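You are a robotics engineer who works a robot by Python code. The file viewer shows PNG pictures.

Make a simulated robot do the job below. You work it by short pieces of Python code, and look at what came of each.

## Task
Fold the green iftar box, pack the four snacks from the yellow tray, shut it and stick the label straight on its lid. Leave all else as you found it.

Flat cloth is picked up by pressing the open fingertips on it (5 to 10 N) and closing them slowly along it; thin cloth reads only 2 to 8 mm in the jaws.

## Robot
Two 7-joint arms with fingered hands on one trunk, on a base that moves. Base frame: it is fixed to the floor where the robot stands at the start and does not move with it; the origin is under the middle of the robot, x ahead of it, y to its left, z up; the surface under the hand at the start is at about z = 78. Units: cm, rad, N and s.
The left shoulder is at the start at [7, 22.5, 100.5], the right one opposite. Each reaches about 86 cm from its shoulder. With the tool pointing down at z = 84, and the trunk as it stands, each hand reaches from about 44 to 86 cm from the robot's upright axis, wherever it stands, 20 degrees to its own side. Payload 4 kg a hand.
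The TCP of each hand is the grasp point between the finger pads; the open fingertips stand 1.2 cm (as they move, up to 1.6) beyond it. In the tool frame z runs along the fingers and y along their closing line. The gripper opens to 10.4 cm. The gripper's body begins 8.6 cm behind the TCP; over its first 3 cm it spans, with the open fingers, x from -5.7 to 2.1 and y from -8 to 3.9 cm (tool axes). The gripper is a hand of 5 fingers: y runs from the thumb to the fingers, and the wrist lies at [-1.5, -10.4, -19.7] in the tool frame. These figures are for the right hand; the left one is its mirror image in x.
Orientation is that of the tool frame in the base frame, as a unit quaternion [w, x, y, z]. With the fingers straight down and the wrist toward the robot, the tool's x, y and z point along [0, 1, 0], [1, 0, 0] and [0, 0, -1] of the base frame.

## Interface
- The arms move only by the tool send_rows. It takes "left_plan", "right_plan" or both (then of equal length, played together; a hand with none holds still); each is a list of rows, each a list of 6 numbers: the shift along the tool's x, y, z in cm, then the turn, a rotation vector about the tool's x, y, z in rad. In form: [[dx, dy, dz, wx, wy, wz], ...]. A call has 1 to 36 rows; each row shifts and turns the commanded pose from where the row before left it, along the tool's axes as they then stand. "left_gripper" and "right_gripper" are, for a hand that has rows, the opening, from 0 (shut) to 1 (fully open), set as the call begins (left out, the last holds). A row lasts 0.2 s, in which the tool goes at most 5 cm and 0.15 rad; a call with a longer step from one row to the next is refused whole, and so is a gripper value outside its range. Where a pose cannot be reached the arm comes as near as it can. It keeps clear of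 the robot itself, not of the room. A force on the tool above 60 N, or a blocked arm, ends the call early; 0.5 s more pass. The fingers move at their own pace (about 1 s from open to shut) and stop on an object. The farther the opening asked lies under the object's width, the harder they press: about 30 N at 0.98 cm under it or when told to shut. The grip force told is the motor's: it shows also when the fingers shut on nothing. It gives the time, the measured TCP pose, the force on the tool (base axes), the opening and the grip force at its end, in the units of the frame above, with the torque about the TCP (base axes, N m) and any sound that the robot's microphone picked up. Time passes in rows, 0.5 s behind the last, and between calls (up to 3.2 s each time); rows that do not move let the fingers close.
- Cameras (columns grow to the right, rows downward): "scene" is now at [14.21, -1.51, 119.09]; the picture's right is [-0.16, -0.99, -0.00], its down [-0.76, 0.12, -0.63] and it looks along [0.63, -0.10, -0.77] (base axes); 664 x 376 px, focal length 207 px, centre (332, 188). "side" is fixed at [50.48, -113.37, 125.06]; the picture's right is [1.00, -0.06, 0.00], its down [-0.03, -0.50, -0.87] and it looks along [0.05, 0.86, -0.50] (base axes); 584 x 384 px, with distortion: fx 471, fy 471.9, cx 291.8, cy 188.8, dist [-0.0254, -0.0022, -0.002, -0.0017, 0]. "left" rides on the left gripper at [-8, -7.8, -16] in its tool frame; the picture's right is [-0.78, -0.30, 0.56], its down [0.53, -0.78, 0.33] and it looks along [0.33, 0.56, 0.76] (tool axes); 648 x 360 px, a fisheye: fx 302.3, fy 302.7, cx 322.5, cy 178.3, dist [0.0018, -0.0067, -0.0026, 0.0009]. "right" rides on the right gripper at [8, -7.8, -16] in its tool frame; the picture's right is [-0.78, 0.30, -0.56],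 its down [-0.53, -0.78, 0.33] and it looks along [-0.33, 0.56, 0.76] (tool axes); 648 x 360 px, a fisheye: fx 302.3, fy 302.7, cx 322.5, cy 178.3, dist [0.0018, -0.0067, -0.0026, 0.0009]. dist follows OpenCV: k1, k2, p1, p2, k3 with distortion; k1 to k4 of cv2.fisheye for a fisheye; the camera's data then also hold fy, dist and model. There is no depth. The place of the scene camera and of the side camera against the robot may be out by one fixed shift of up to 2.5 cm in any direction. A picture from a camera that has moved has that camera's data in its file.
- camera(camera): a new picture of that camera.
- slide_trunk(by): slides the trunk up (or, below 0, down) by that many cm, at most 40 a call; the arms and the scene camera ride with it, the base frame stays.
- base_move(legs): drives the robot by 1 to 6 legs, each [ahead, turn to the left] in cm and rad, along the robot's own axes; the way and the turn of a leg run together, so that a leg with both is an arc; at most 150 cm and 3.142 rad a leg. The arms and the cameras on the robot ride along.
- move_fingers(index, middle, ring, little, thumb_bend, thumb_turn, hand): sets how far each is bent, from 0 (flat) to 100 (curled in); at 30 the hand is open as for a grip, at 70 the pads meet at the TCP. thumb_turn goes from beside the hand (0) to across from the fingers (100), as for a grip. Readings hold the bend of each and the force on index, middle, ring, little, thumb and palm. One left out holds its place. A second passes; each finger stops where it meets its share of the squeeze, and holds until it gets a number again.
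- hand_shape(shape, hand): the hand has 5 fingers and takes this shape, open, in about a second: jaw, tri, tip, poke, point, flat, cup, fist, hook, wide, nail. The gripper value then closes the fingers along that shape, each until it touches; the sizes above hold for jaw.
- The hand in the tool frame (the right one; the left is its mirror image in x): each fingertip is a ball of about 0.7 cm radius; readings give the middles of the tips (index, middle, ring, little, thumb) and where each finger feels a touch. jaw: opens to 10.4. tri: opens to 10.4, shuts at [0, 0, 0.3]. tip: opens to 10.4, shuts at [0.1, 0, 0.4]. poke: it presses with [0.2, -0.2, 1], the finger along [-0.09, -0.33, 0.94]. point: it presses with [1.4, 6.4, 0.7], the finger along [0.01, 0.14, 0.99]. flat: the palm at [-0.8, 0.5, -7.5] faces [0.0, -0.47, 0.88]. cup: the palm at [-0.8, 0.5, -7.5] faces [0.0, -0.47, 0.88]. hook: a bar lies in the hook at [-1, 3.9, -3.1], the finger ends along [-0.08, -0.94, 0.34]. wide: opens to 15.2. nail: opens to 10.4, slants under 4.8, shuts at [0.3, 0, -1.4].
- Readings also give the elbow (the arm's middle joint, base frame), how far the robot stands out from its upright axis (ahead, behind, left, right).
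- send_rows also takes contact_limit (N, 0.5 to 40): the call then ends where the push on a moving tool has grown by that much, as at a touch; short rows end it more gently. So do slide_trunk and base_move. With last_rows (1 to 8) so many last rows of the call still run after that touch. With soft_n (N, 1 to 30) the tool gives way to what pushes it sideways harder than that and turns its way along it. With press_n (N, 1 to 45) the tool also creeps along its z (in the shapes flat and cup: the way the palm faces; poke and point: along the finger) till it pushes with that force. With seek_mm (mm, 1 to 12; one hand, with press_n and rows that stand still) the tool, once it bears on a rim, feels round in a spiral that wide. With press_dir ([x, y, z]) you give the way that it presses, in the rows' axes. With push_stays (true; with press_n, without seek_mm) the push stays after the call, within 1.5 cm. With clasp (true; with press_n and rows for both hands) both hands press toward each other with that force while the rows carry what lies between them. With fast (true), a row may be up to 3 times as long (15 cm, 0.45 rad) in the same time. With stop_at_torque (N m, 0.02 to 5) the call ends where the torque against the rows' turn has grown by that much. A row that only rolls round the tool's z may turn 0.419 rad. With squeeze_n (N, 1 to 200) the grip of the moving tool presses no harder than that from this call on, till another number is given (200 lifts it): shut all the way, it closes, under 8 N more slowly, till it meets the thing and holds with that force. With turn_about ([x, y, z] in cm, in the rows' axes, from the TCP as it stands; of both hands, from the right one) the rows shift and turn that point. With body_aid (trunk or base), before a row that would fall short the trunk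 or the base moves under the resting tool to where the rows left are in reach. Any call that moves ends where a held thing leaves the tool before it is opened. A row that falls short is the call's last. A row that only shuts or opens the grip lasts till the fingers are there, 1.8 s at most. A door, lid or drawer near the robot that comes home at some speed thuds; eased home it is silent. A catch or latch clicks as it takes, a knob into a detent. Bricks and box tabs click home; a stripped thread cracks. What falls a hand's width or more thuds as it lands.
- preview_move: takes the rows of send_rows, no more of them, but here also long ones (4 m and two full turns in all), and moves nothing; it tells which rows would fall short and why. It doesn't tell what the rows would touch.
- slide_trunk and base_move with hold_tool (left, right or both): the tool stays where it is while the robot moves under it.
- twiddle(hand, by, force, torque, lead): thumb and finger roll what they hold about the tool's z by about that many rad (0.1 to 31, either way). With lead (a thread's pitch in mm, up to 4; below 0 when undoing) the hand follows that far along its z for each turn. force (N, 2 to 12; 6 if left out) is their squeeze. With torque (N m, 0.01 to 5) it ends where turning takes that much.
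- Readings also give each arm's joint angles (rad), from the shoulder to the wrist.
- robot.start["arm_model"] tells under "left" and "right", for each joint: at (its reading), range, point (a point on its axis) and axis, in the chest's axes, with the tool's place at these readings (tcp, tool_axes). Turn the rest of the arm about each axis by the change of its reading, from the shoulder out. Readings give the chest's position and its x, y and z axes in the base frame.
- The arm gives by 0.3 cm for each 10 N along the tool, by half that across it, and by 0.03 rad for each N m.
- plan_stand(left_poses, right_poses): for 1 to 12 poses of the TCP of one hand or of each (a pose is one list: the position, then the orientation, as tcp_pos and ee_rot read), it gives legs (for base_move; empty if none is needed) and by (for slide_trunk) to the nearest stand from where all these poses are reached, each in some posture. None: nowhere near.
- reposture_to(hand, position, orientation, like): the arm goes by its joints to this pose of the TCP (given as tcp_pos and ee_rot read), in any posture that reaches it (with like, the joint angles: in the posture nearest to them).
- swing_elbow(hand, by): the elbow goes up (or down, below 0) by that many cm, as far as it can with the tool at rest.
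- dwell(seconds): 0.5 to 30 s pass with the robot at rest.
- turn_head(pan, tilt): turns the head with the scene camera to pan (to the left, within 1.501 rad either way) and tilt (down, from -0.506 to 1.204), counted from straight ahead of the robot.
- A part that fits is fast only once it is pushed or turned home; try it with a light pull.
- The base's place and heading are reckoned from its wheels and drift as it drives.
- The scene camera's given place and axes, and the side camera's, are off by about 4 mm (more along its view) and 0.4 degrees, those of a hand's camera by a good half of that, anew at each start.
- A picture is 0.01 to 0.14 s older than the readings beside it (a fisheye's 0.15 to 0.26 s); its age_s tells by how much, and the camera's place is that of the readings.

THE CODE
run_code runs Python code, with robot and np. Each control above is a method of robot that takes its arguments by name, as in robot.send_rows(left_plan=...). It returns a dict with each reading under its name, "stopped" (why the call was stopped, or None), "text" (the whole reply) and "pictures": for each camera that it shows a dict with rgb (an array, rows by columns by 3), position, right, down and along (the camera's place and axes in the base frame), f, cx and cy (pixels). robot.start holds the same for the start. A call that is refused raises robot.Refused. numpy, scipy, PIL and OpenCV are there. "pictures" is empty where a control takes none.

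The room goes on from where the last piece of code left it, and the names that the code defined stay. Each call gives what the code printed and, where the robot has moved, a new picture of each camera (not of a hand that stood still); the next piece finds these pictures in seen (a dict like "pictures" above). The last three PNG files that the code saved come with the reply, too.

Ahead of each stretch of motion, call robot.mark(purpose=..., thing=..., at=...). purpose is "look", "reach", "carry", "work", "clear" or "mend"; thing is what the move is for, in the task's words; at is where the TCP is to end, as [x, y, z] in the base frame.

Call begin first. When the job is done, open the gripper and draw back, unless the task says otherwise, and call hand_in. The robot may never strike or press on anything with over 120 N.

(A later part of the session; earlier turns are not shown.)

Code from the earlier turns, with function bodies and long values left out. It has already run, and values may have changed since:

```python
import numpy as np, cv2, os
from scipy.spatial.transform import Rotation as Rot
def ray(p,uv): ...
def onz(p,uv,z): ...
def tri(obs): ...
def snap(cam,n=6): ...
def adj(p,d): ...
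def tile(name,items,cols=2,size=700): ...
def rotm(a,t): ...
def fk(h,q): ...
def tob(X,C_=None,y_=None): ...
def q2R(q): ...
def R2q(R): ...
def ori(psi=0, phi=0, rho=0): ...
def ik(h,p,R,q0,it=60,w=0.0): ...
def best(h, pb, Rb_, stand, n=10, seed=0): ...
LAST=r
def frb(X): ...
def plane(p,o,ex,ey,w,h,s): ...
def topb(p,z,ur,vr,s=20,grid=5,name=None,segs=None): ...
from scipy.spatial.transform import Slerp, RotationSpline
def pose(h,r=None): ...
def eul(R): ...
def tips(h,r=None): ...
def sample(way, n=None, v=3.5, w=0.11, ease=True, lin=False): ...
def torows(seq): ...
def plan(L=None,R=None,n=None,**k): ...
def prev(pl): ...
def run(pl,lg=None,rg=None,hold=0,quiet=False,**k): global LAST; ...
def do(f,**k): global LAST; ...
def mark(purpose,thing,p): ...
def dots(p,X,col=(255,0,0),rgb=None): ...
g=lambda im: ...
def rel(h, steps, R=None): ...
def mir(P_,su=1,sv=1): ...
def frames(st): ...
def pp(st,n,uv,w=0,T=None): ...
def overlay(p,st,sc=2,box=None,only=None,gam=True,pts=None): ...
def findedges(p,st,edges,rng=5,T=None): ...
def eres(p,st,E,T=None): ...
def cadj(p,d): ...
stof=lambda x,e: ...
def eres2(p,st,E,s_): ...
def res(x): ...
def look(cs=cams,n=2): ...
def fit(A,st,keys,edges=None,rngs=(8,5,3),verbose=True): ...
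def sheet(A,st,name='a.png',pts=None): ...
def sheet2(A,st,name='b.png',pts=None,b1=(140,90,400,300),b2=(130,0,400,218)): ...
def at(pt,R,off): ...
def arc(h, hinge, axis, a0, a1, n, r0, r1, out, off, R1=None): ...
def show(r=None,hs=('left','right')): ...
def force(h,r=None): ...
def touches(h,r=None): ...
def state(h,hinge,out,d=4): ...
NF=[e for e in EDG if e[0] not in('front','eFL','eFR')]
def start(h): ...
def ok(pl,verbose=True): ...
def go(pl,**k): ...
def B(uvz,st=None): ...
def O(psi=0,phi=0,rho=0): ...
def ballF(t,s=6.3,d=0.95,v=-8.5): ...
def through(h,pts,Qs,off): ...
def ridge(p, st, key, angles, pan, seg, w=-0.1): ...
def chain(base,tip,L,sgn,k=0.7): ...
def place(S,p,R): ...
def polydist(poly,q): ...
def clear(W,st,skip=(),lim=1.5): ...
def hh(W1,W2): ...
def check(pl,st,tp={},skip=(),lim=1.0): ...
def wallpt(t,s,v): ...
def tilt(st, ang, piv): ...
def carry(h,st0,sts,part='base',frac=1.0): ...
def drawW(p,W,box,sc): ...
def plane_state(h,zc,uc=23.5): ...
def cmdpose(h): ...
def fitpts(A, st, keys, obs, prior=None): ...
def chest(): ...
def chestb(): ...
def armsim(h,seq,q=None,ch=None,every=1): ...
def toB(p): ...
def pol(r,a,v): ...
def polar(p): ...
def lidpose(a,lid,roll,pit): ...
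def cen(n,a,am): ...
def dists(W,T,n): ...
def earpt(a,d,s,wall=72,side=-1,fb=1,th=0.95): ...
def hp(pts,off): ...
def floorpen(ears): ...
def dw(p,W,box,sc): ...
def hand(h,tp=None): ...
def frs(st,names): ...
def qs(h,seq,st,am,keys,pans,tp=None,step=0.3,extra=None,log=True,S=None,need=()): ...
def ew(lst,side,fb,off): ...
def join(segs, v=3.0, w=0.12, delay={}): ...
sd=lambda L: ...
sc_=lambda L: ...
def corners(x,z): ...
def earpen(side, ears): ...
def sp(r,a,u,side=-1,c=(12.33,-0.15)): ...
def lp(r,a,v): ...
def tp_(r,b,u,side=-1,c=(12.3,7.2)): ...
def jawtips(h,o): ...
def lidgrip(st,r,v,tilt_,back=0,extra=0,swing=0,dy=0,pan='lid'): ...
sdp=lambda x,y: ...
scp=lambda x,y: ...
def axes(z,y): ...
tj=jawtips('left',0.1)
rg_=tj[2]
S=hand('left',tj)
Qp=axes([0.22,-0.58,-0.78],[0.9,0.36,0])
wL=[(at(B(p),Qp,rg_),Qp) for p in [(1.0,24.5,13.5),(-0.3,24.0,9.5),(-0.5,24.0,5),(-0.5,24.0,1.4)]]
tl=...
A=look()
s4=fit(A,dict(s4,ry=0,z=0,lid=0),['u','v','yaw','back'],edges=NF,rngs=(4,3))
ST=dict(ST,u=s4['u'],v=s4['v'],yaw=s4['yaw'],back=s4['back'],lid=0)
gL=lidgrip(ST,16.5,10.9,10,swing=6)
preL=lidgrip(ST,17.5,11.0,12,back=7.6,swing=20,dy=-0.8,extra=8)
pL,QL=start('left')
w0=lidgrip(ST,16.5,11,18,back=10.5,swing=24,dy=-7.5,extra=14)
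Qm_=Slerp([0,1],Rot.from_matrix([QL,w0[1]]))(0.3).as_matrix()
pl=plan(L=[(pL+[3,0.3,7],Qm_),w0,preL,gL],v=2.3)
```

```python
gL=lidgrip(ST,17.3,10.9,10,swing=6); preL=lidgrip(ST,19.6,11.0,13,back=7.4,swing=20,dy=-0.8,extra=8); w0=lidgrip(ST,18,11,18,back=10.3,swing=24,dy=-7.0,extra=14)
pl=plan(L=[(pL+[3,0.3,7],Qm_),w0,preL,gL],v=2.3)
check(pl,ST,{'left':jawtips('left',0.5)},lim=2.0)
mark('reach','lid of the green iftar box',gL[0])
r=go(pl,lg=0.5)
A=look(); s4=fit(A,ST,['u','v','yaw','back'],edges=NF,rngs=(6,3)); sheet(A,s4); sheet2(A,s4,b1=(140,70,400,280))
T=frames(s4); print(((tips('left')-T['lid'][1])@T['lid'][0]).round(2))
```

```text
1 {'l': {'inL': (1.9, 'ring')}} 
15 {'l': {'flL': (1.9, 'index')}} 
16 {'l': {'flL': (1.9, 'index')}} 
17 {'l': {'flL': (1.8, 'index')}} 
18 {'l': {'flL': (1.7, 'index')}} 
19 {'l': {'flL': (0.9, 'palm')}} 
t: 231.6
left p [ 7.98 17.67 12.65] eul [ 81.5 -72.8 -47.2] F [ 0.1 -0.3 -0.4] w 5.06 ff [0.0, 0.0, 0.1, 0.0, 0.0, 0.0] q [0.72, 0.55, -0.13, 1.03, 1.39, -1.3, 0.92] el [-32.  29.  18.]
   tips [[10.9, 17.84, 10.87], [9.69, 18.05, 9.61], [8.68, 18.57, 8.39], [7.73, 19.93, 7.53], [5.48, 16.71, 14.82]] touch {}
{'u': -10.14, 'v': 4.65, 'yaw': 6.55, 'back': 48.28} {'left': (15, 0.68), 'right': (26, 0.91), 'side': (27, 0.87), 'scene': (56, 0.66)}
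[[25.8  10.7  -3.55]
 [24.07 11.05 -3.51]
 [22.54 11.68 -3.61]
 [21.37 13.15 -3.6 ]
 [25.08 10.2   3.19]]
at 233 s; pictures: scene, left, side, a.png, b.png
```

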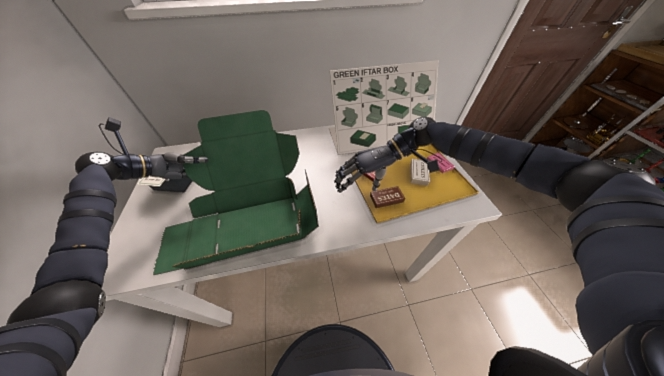

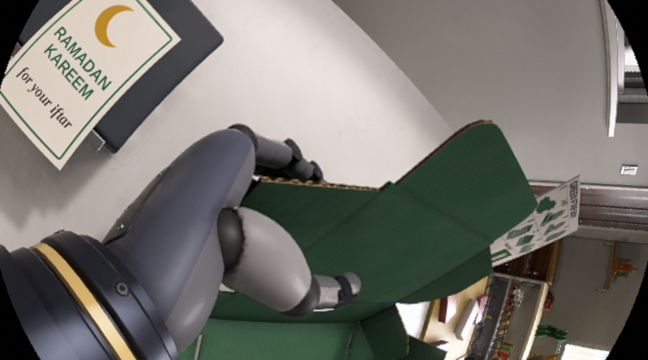

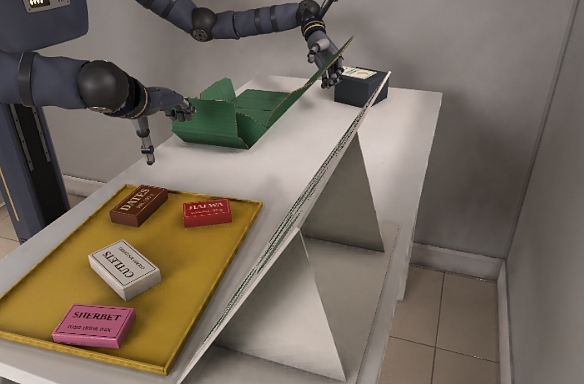

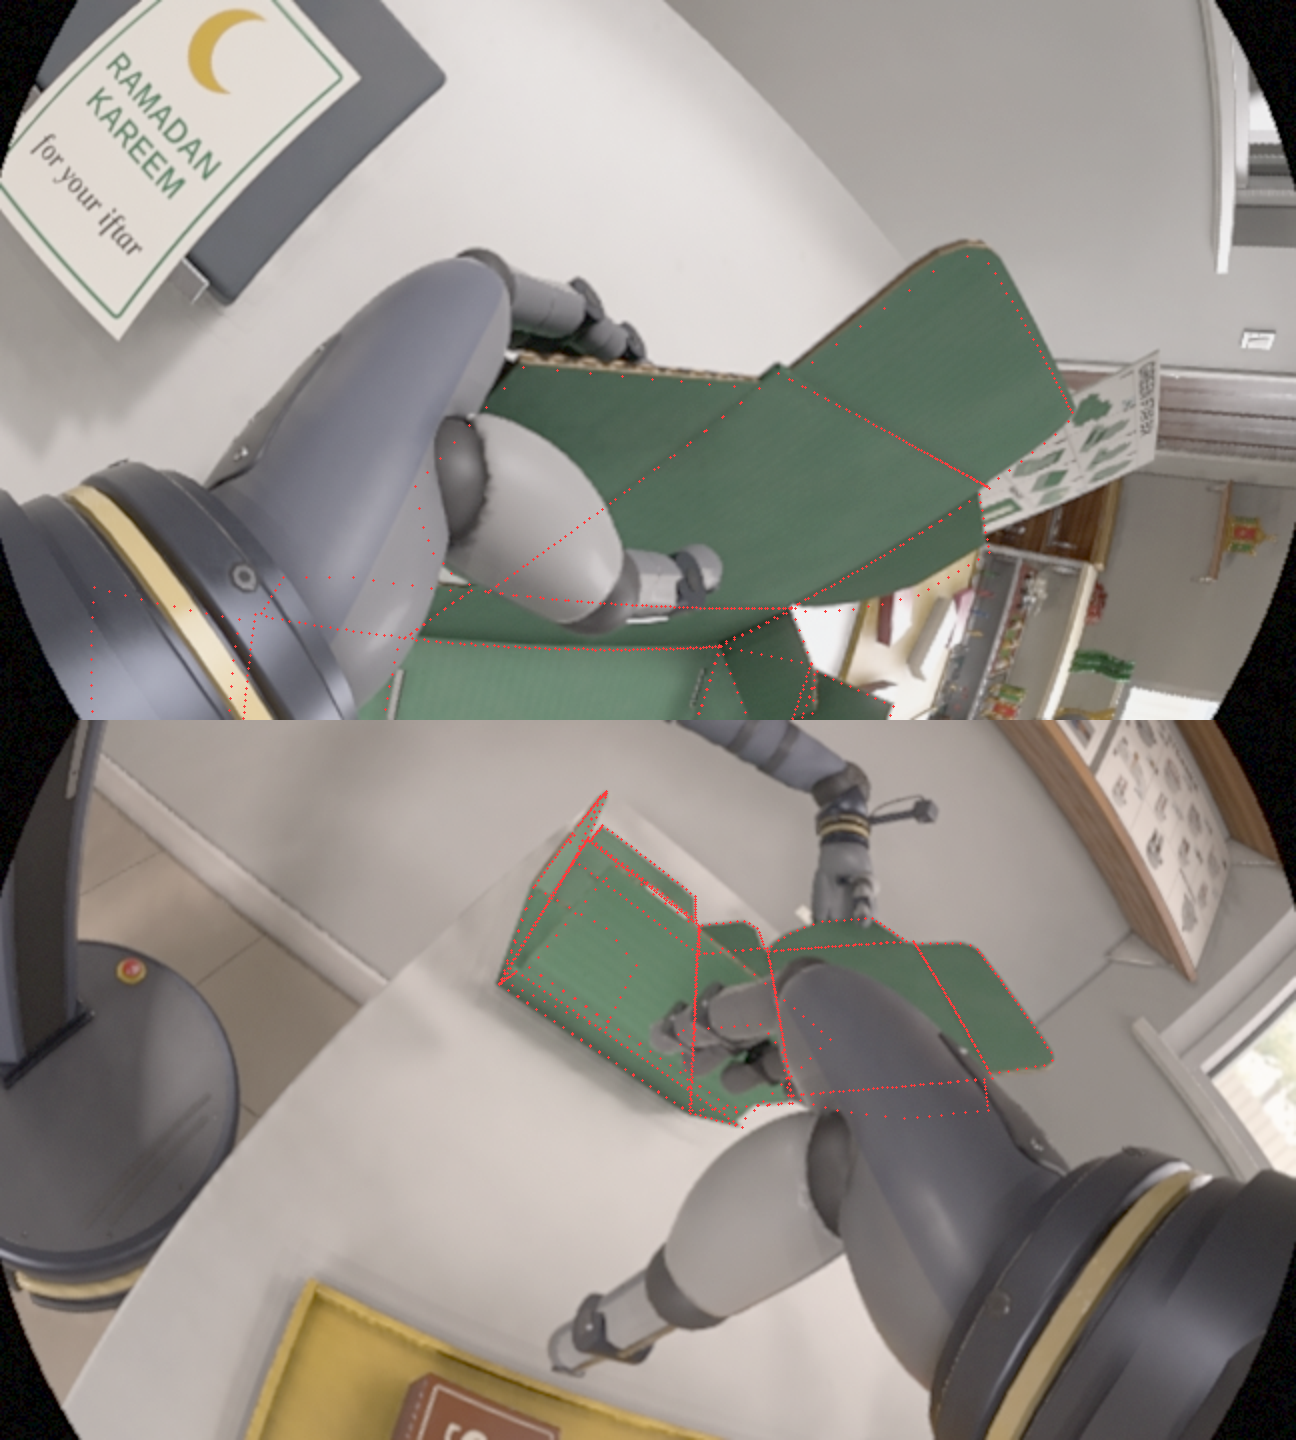

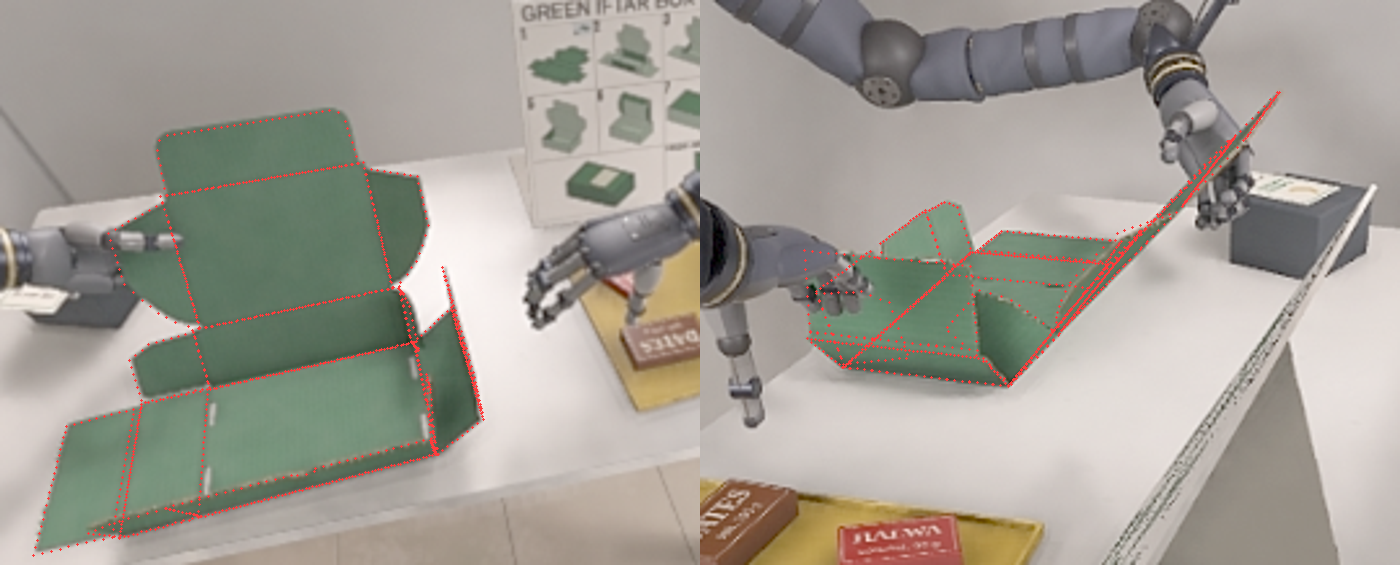

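```python
LABELPIC=A['left']
ST=dict(ST,u=s4['u'],v=s4['v'],yaw=s4['yaw'],back=s4['back'],lid=0)
mark('work','lid and back wall of the green iftar box',B([11,10.9,17]))
r=run(rel('left',[(0,0,0)]),lg=0.0,squeeze_n=200)
sts=[dict(ST,back=ST['back']+(78-ST['back'])*t,lid=5*min(1,2*t),u=ST['u']+2.2*t,v=ST['v']+0.25*t) for t in (1-np.cos(np.linspace(0,np.pi,10)[1:]))/2]
pl=carry('left',ST,sts,part='lid')
r=go(pl)
A=look(); s4=fit(A,sts[-1],['u','v','yaw','z','rx','ry','back','lid'],edges=NF,rngs=(10,6,3)); sheet(A,s4); sheet2(A,s4,b1=(140,60,400,270))
```

```text
t: 234.8
left p [ 7.98 17.63 12.51] eul [ 81.4 -72.6 -46.9] F [-0.  -0.   0.1] w 0.0 ff [16.6, 6.9, 3.3, 0.6, 27.1, 0.0] q [0.72, 0.55, -0.13, 1.02, 1.39, -1.3, 0.92] el [-32.  29.  19.]
   tips [[8.8, 17.31, 12.58], [7.49, 17.63, 11.25], [6.31, 17.88, 10.2], [5.25, 19.31, 9.42], [7.54, 17.26, 13.02]] touch {0: [8.56, 17.2, 12.9], 1: [7.29, 17.5, 11.66], 2: [5.93, 17.91, 10.63], 3: [4.89, 19.21, 9.9], 4: [7.83, 17.39, 12.58]}
t: 237.2
left p [ 1.43 16.92 16.97] eul [ 40.2 -28.2 -77.2] F [-0.8 -0.3 -0.9] w 0.0 ff [18.3, 6.1, 2.0, 0.1, 26.3, 0.0] q [0.3, 0.52, 0.15, 1.53, 1.53, -1.02, 0.53] el [-42.  28.  12.]
   tips [[2.07, 16.58, 17.46], [1.57, 16.81, 15.68], [1.16, 17.42, 14.32], [0.69, 18.9, 13.14], [0.78, 16.54, 17.11]] touch {0: [1.78, 16.41, 17.55], 1: [1.13, 16.75, 15.85], 2: [0.71, 17.24, 14.47], 4: [1.2, 16.56, 16.98]}
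{'u': -9.66, 'v': 4.48, 'yaw': 8.7, 'z': 0.31, 'rx': 0.22, 'ry': -1.67, 'back': 68.64, 'lid': 4.65} {'left': (18, 0.94), 'right': (31, 0.91), 'side': (33, 0.76), 'scene': (53, 0.65)}
at 238 s; pictures: scene, left, side, a.png, b.png
```

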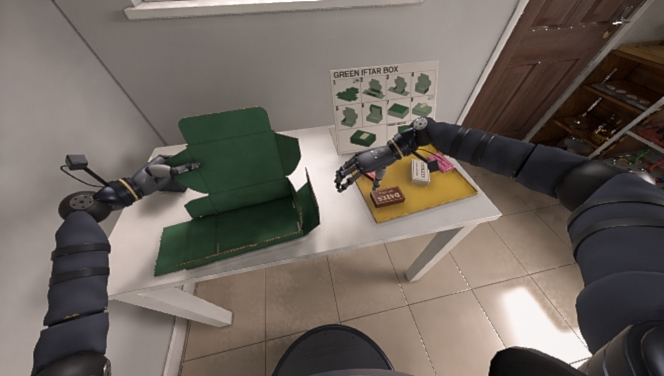

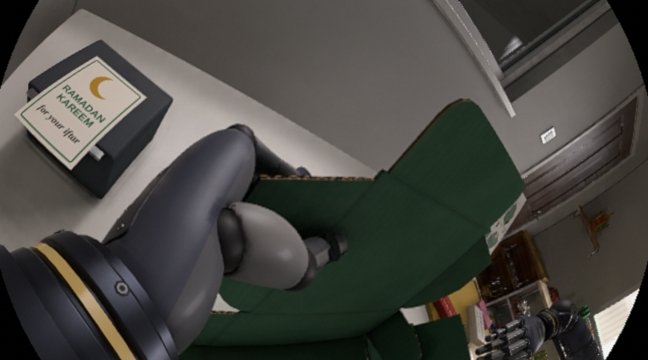

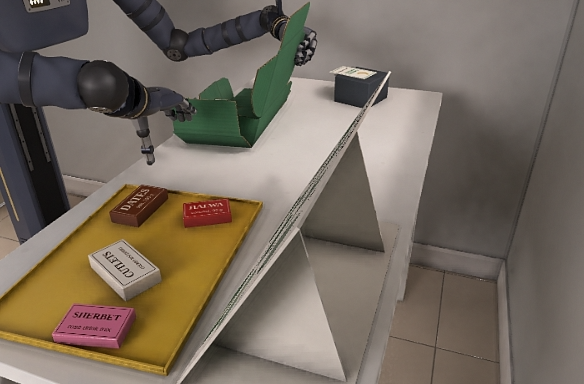

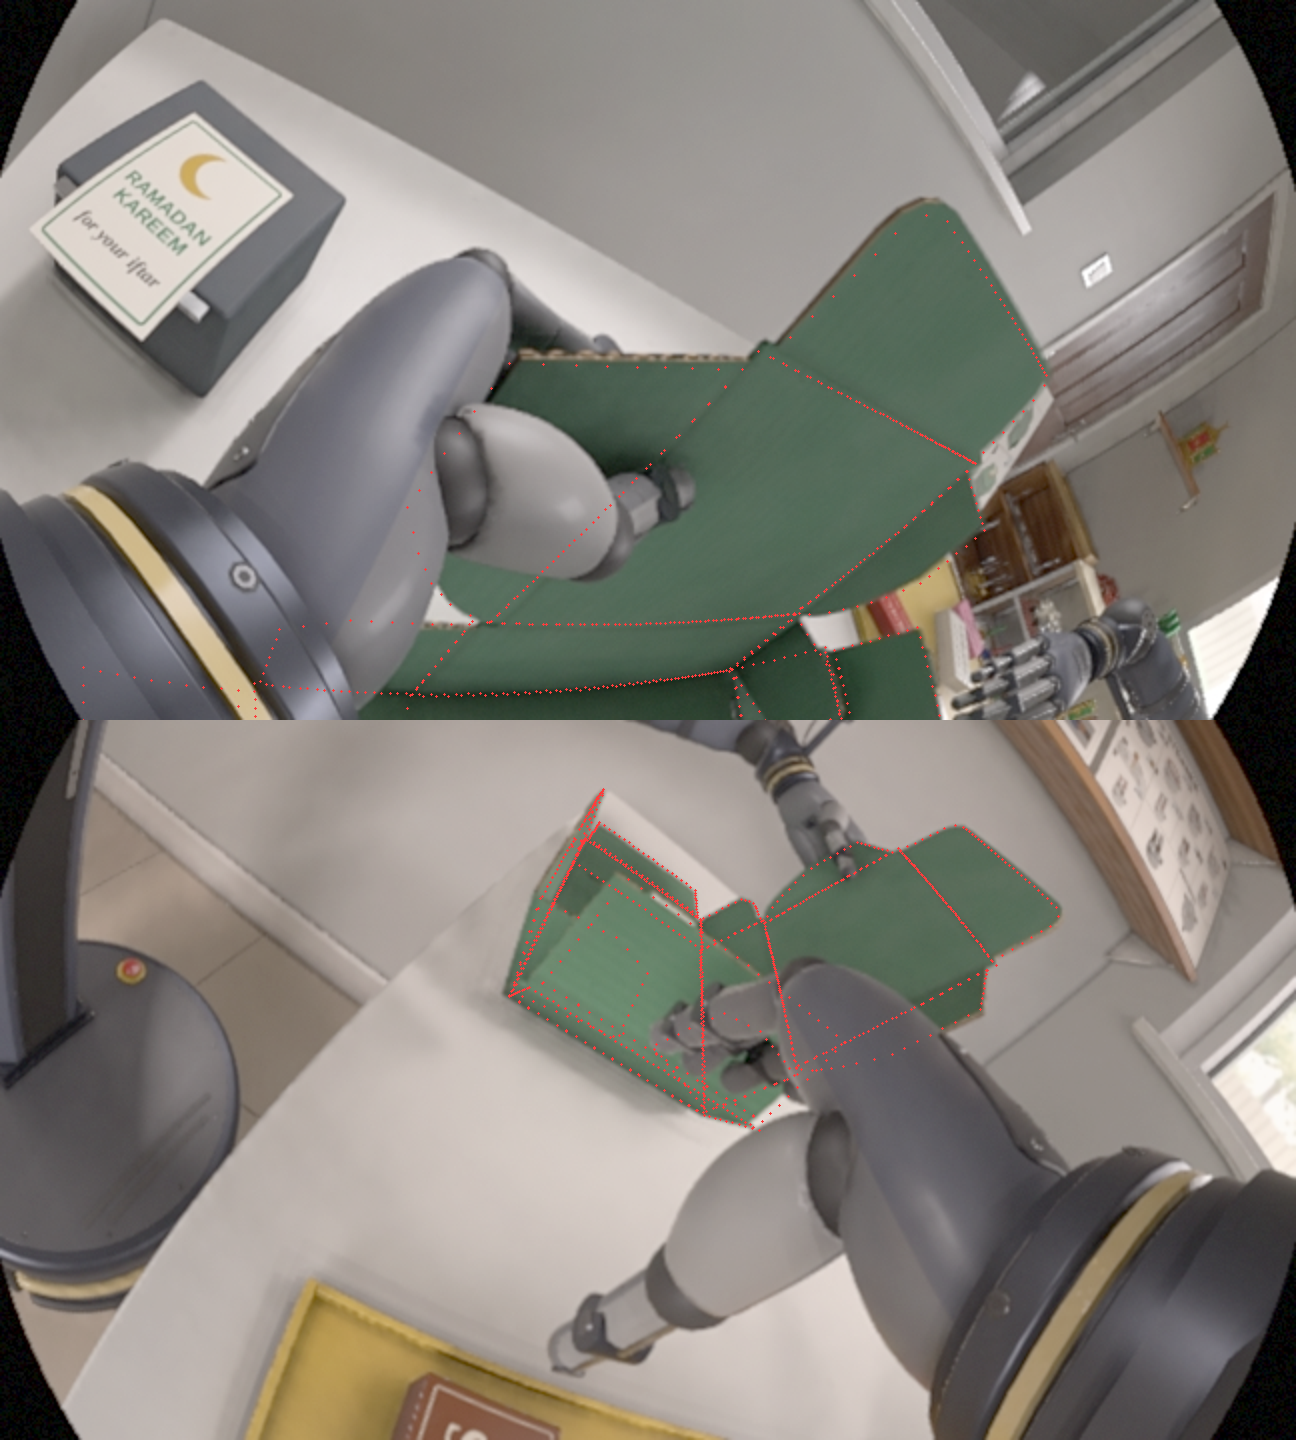

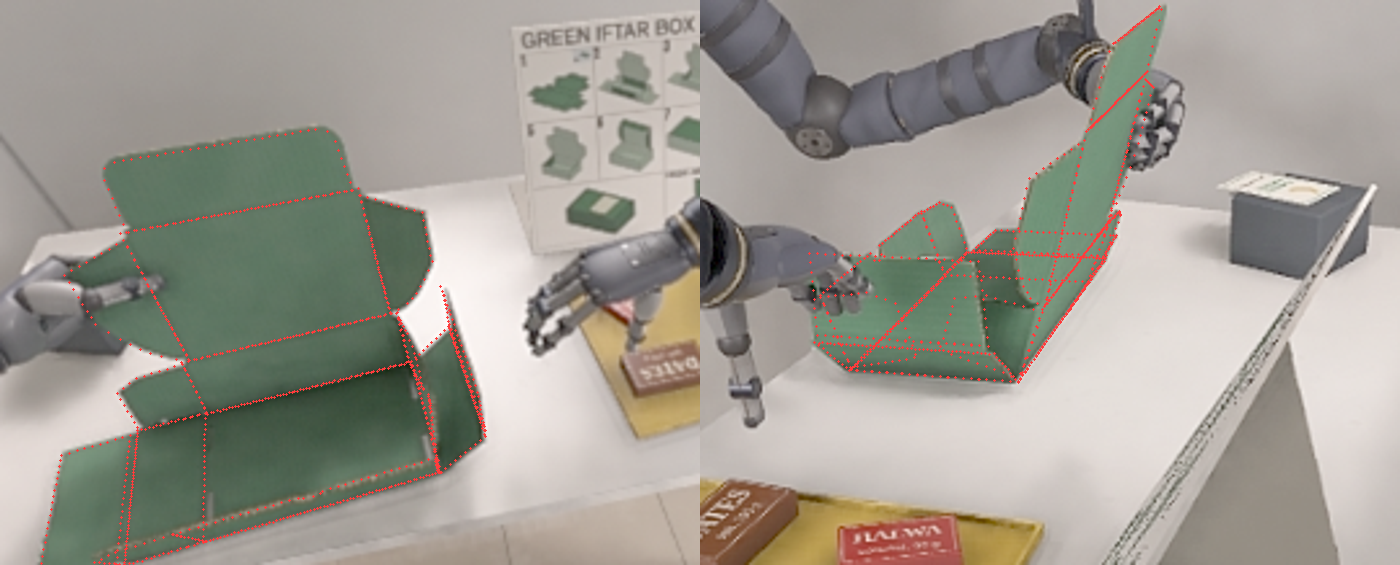

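```python
axV=rotm([0,0,1],np.radians(s4['yaw']))@np.array([0,-1.,0])
pL,QL=start('left')
pl=plan(L=[(pL+[-0.3,0,-0.05],rotm(axV,np.radians(7))@QL)],n=4)
r=go(pl)
QL=pose('left')[1]
r=run(rel('left',[(0,0,0)]*4),press_n=5,press_dir=list(QL.T@np.array([0,0,-1.])),push_stays=True)
A=look(); s4=fit(A,dict(s4,back=76,ry=0,z=0,u=s4['u']+1.3),['u','v','yaw','z','rx','ry','back','lid'],edges=NF,rngs=(10,6,3)); sheet(A,s4); sheet2(A,s4,b1=(140,60,400,270)); show(hs=('right',)); print(LAST['right_fingertips'])
```

```text
t: 241.4
left p [ 1.34 16.91 16.77] eul [  9.3   3.1 -78.9] F [-0.1  0.   0.7] w 0.0 ff [19.4, 5.9, 1.4, 0.0, 26.9, 0.0] q [0.28, 0.48, 0.19, 1.52, 1.58, -1.0, 0.37] el [-43.  27.  11.]
   tips [[1.91, 16.55, 17.32], [1.72, 16.82, 15.6], [1.37, 17.46, 14.11], [1.04, 18.96, 12.92], [0.68, 16.53, 16.83]] touch {0: [1.55, 16.47, 17.39], 1: [1.09, 16.8, 15.71], 2: [0.88, 17.36, 14.25], 4: [1.14, 16.58, 16.73]}
t: 242.6
left p [ 1.22 16.92 16.55] eul [  8.8   3.7 -79.2] F [ 0.1 -0.1  2.3] w 0.0 ff [19.9, 5.6, 1.3, 0.0, 27.1, 0.0] q [0.28, 0.48, 0.19, 1.51, 1.59, -1.0, 0.35] el [-42.  27.  11.]
   tips [[1.8, 16.57, 17.11], [1.63, 16.83, 15.52], [1.26, 17.46, 13.89], [0.94, 18.96, 12.69], [0.56, 16.54, 16.61]] touch {0: [1.59, 16.41, 17.14], 1: [1.06, 16.78, 15.64], 2: [0.68, 17.42, 14.06], 4: [0.97, 16.53, 16.48]}
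{'u': -9.12, 'v': 4.77, 'yaw': 6.93, 'z': -0.06, 'rx': -0.03, 'ry': 0.11, 'back': 74.02, 'lid': 5.9} {'left': (17, 0.94), 'right': (33, 1.01), 'side': (33, 0.71), 'scene': (54, 0.7)}
t: 242.6
right p [ -8.49 -26.26   9.54] eul [96.8 19.5 -0.1] F [ 0.   0.1 -0. ] w 9.72 ff [0.1, 0.0, 0.0, 0.0, 0.0, 0.1] q [1.21, 0.88, -1.44, 1.46, 2.36, -1.09, -1.46] el [-31. -58.  30.]
   tips [[-9.78, -20.67, 11.27], [-8.06, -20.5, 11.1], [-6.38, -20.26, 11.54], [-4.75, -21.04, 13.25], [-7.93, -31.71, 7.42]] touch {}
[[0.61, 5.95, 0.27], [-1.11, 5.86, 0.42], [-2.81, 6.05, 0.02], [-4.34, 5.71, -1.91], [0.09, -5.87, 0.17]]
at 243 s; pictures: scene, left, side, a.png, b.png
```

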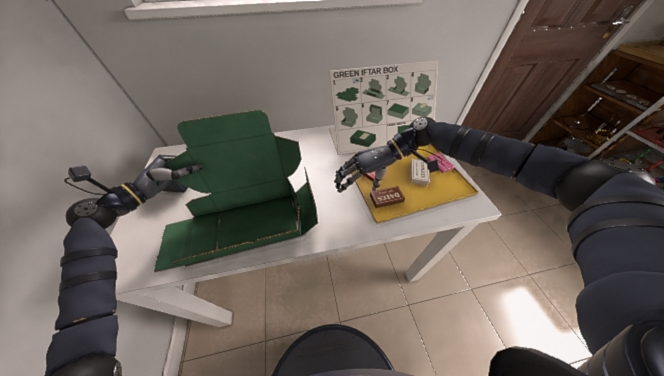

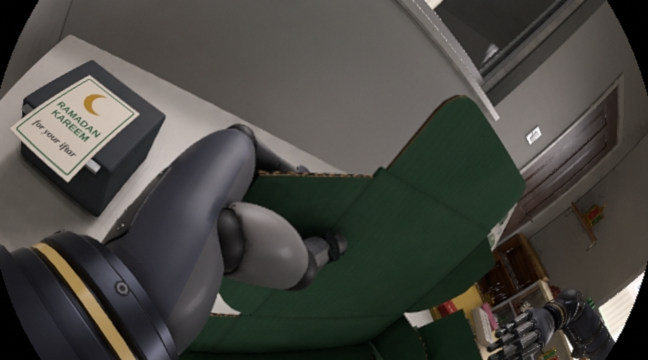

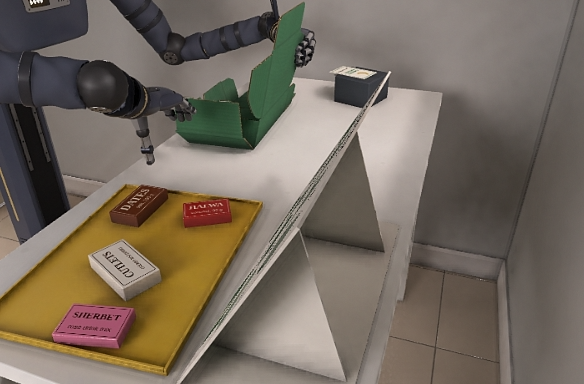

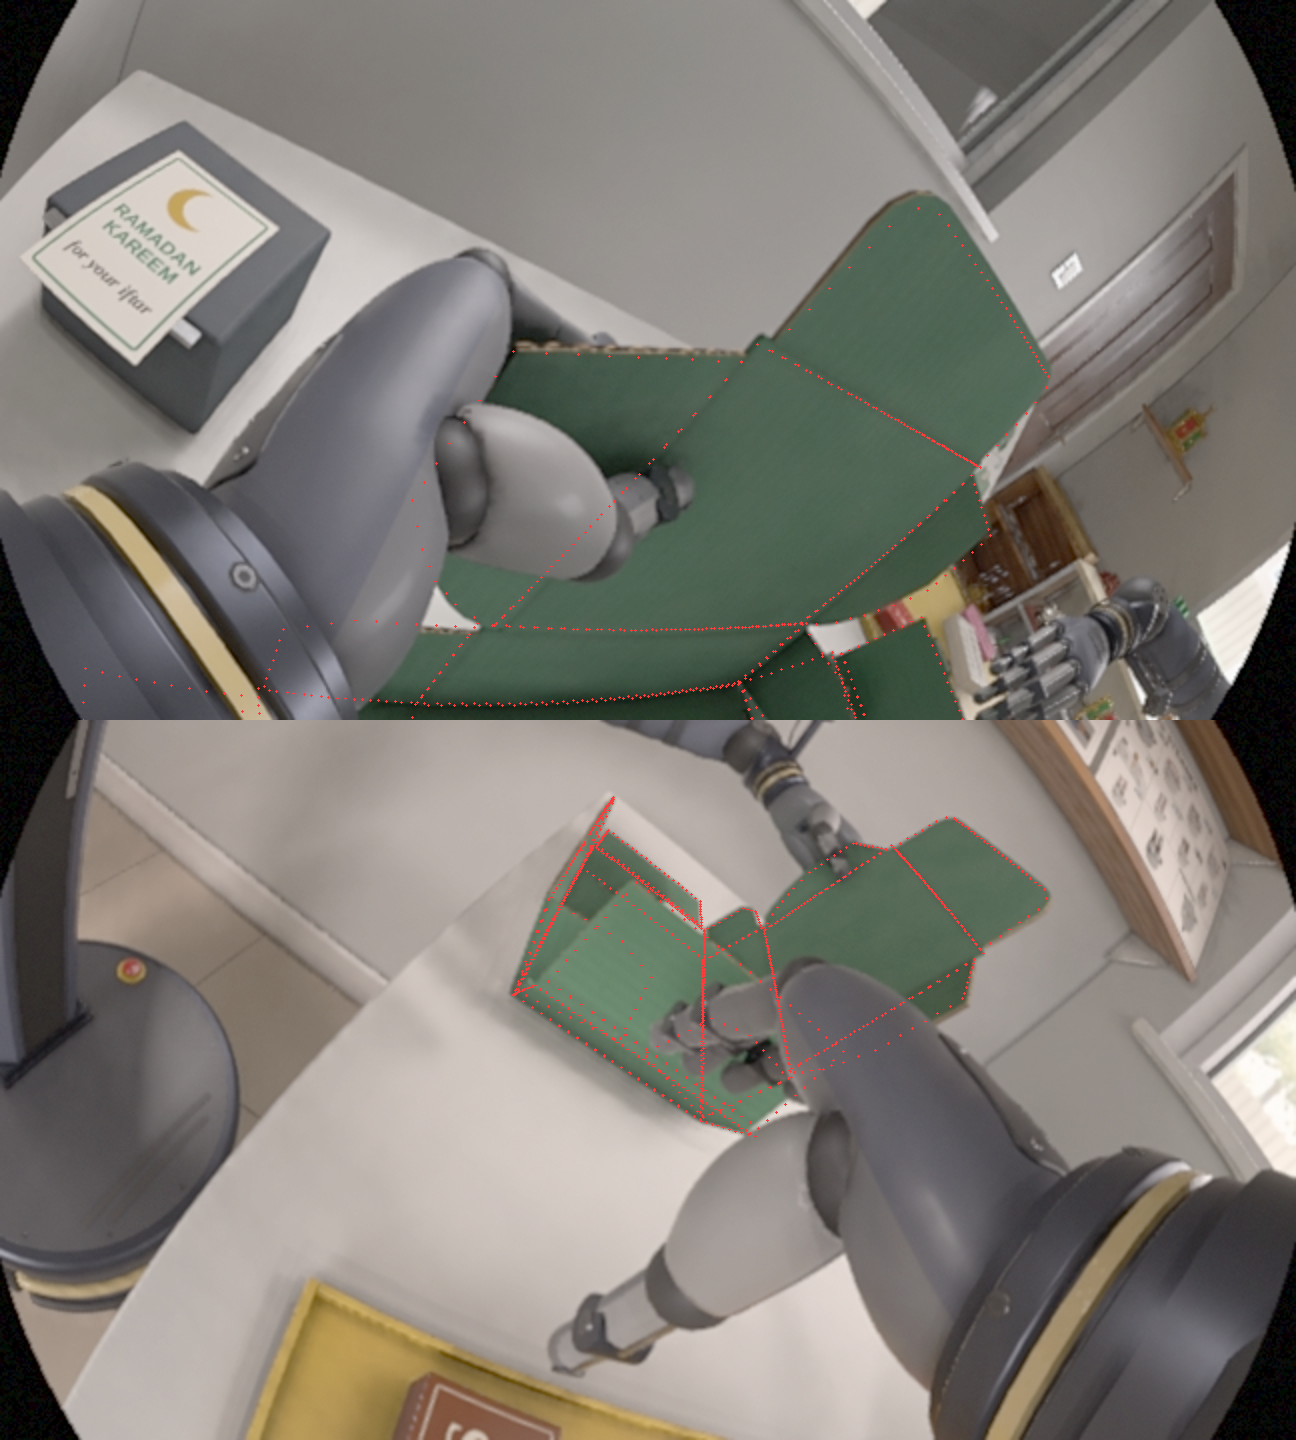

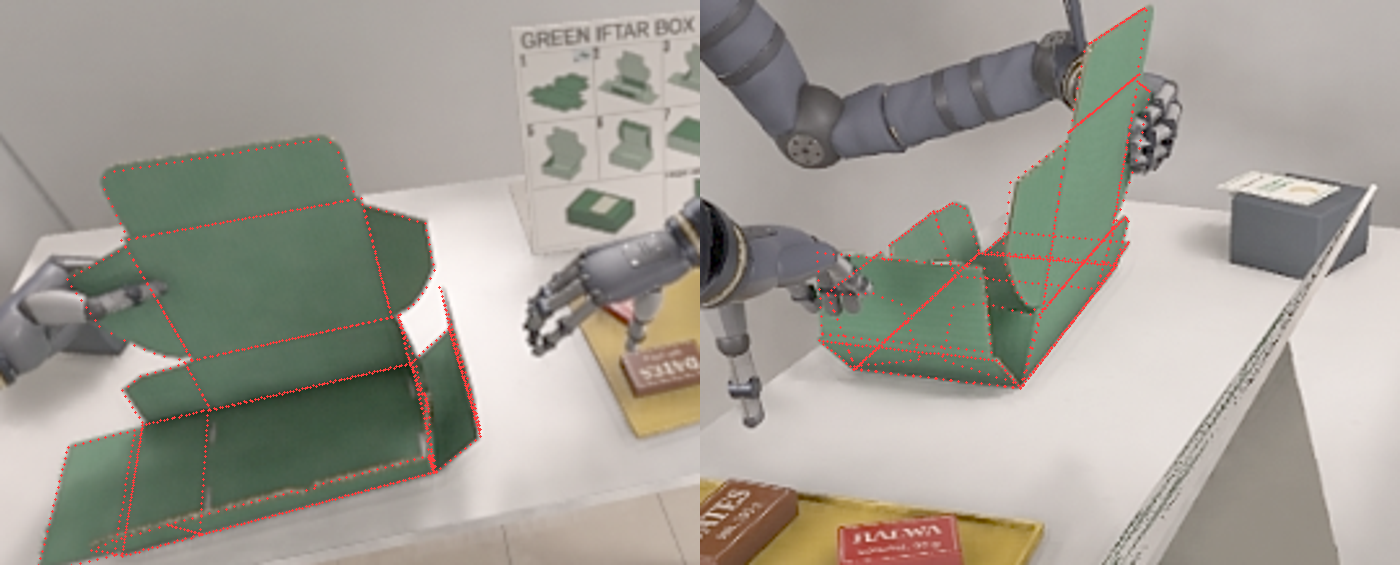

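```python
ST=dict(u=-9.12,v=4.75,yaw=6.9,front=75,back=74,lid=6,flR=22,eBR=86,eFR=82,outR=43,topR=39.5,inR=11)
tj=jawtips('right',0.47); mj=tj[1]
w3=hp([(0.4,-19.8,10.6,90,22,0),(0.4,-17.3,10.7,90,23,0),(0.4,-13,11.6,90,24,0),(0.4,-9.3,11.0,90,24,0),(0.4,-7.2,9.6,90,23,0),(0.4,-6.7,8.2,90,20,0),(0.4,-6.8,6.3,90,12,0),(0.4,-6.8,3.8,90,2,0)],mj)
pl3=plan(R=w3,v=1.4,w=0.07)
AMX={'eFR':150,'eBR':155,'outR':88,'topR':80,'inR':21}
o6,am6=qs('right',pl3['right'],ST,AMX,['outR','topR','inR','eFR'],['outR','topR','inR'],tp=tj,extra=earpen('R',['eFR']),need=['eFR'])
```

```text
1 {'outR': 46, 'topR': 42, 'inR': 10, 'eFR': 81} [] {}
2 {'outR': 47, 'topR': 42, 'inR': 10, 'eFR': 80} [] {}
3 {'outR': 47, 'topR': 42, 'inR': 10, 'eFR': 80} [] {}
4 {'outR': 47, 'topR': 42, 'inR': 10, 'eFR': 80} [] {}
5 {'outR': 47, 'topR': 42, 'inR': 10, 'eFR': 80} [] {}
6 {'outR': 47, 'topR': 42, 'inR': 10, 'eFR': 80} [] {}
7 {'outR': 47, 'topR': 42, 'inR': 10, 'eFR': 80} [] {}
8 {'outR': 47, 'topR': 42, 'inR': 10, 'eFR': 80} [] {}
9 {'outR': 47, 'topR': 42, 'inR': 10, 'eFR': 80} [] {}
10 {'outR': 50, 'topR': 44, 'inR': 11, 'eFR': 80} [('inR', 'middle', (0.4, -24.9))] {}
11 {'outR': 56, 'topR': 47, 'inR': 11, 'eFR': 79} [('inR', 'middle', (0.4, -25.0))] {}
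12 {'outR': 60, 'topR': 51, 'inR': 12, 'eFR': 81} [('inR', 'middle', (0.4, -25.4))] {}
13 {'outR': 65, 'topR': 54, 'inR': 13, 'eFR': 82} [('inR', 'middle', (0.4, -25.7))] {}
14 {'outR': 69, 'topR': 58, 'inR': 14, 'eFR': 83} [('inR', 'middle', (0.4, -25.9))] {}
15 {'outR': 72, 'topR': 63, 'inR': 15, 'eFR': 84} [('inR', 'middle', (0.4, -26.3))] {}
16 {'outR': 79, 'topR': 65, 'inR': 15, 'eFR': 87} [('topR', 'thumb', (-0.7, -20.1)), ('inR', 'middle', (0.4, -26.2))] {}
17 {'outR': 91, 'topR': 61, 'inR': 15, 'eFR': 91} [('outR', 'thumb', (-0.7, -19.5)), ('topR', 'thumb', (-0.7, -18.9)), ('inR', 'middle', (0.4, -25.1))] {}
18 {'outR': 94, 'topR': 71, 'inR': 17, 'eFR': 94} [('outR', 'thumb', (-0.7, -18.5)), ('inR', 'middle', (0.4, -24.8))] {}
19 {'outR': 93, 'topR': 80, 'inR': 19, 'eFR': 92} [('outR', 'thumb', (-0.7, -18.0)), ('inR', 'middle', (0.4, -24.8))] {}
20 {'outR': 91, 'topR': 88, 'inR': 20, 'eFR': 92} [('outR', 'thumb', (-0.7, -17.7)), ('inR', 'middle', (0.4, -25.0))] {}
21 {'outR': 91, 'topR': 95, 'inR': 20, 'eFR': 90} [('outR', 'thumb', (-0.7, -17.3)), ('inR', 'middle', (0.4, -25.3))] {'eFR': (0.6, 'thumb')}
22 {'outR': 90, 'topR': 102, 'inR': 20, 'eFR': 90} [('outR', 'thumb', (-0.7, -16.9)), ('inR', 'middle', (0.4, -25.5))] {'eFR': (0.5, 'thumb')}
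23 {'outR': 90, 'topR': 107, 'inR': 20, 'eFR': 90} [('outR', 'thumb', (-0.7, -16.5)), ('inR', 'middle', (0.4, -25.8))] {'eFR': (0.4, 'thumb')}
24 {'outR': 90, 'topR': 111, 'inR': 20, 'eFR': 90} [('outR', 'thumb', (-0.7, -16.2)), ('inR', 'middle', (0.4, -26.1))] {'eFR': (0.4, 'thumb')}
at 243 s; pictures: none, as the robot has not moved
```

```python
w3=hp([(0.4,-19.5,10.6,90,22,0),(0.4,-16.8,10.8,90,23,0),(0.4,-13,11.6,90,24,0),(0.4,-9.5,11.0,90,24,0),(0.4,-7.5,9.6,90,23,0)],mj)
pl3=plan(R=w3,v=1.4,w=0.07); check(pl3,ST,{'right':tj},skip=('outR','topR','inR'),lim=1.5)
mark('work','right side wall of the green iftar box',pl3['right'][-1][0])
r=go(pl3,rg=0.47); show(hs=('left',)); print(toB(tips('right')).round(2))
A=look(); s4=fit(A,dict(ST,outR=85,topR=62,inR=15),['u','v','yaw','back','lid'],edges=NF,rngs=(10,6,3)); sheet(A,s4); sheet2(A,s4,b1=(140,60,400,270))
```

```text
17 {'r': {'eFR': (1.1, 'thumb')}} 
18 {'r': {'eFR': (0.8, 'thumb')}} 
t: 247.7
right p [-8.64 -5.82  8.89] eul [97.  23.  -0.4] F [-0.  -0.4  3.3] w 4.93 ff [0.7, 2.3, 0.0, 0.0, 0.1, 0.0] q [1.23, 0.48, -1.53, 1.43, 2.26, -0.77, -1.23] el [-24. -47.  28.]
   tips [[-9.58, -2.82, 9.79], [-7.93, -2.54, 9.73], [-6.32, -2.55, 10.12], [-4.9, -2.7, 11.38], [-8.19, -8.57, 7.3]] touch {0: [-10.09, -2.36, 9.11], 1: [-8.2, -2.43, 8.91]}
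t: 247.7
left p [ 1.18 17.02 16.61] eul [  8.7   3.8 -79. ] F [-0.2 -0.5  3.7] w 0.0 ff [20.1, 5.8, 1.0, 0.1, 27.7, 0.0] q [0.28, 0.48, 0.19, 1.52, 1.58, -1.0, 0.36] el [-42.  27.  11.]
   tips [[1.75, 16.66, 17.17], [1.6, 16.91, 15.57], [1.22, 17.56, 13.95], [0.89, 19.06, 12.75], [0.52, 16.63, 16.67]] touch {0: [1.48, 16.53, 17.2], 1: [1.0, 16.87, 15.78], 2: [0.52, 17.46, 14.12], 4: [0.91, 16.71, 16.47]}
[[ -1.37  -7.46   9.79]
 [  0.31  -7.38   9.73]
 [  1.9   -7.58  10.12]
 [  3.3   -7.9   11.38]
 [ -0.67 -13.33   7.3 ]]
{'u': -8.96, 'v': 4.78, 'yaw': 7.28, 'back': 76.81, 'lid': 2.11} {'left': (15, 1.25), 'right': (20, 0.47), 'side': (27, 0.91), 'scene': (45, 0.72)}
at 248 s; pictures: scene, right, side, a.png, b.png
```

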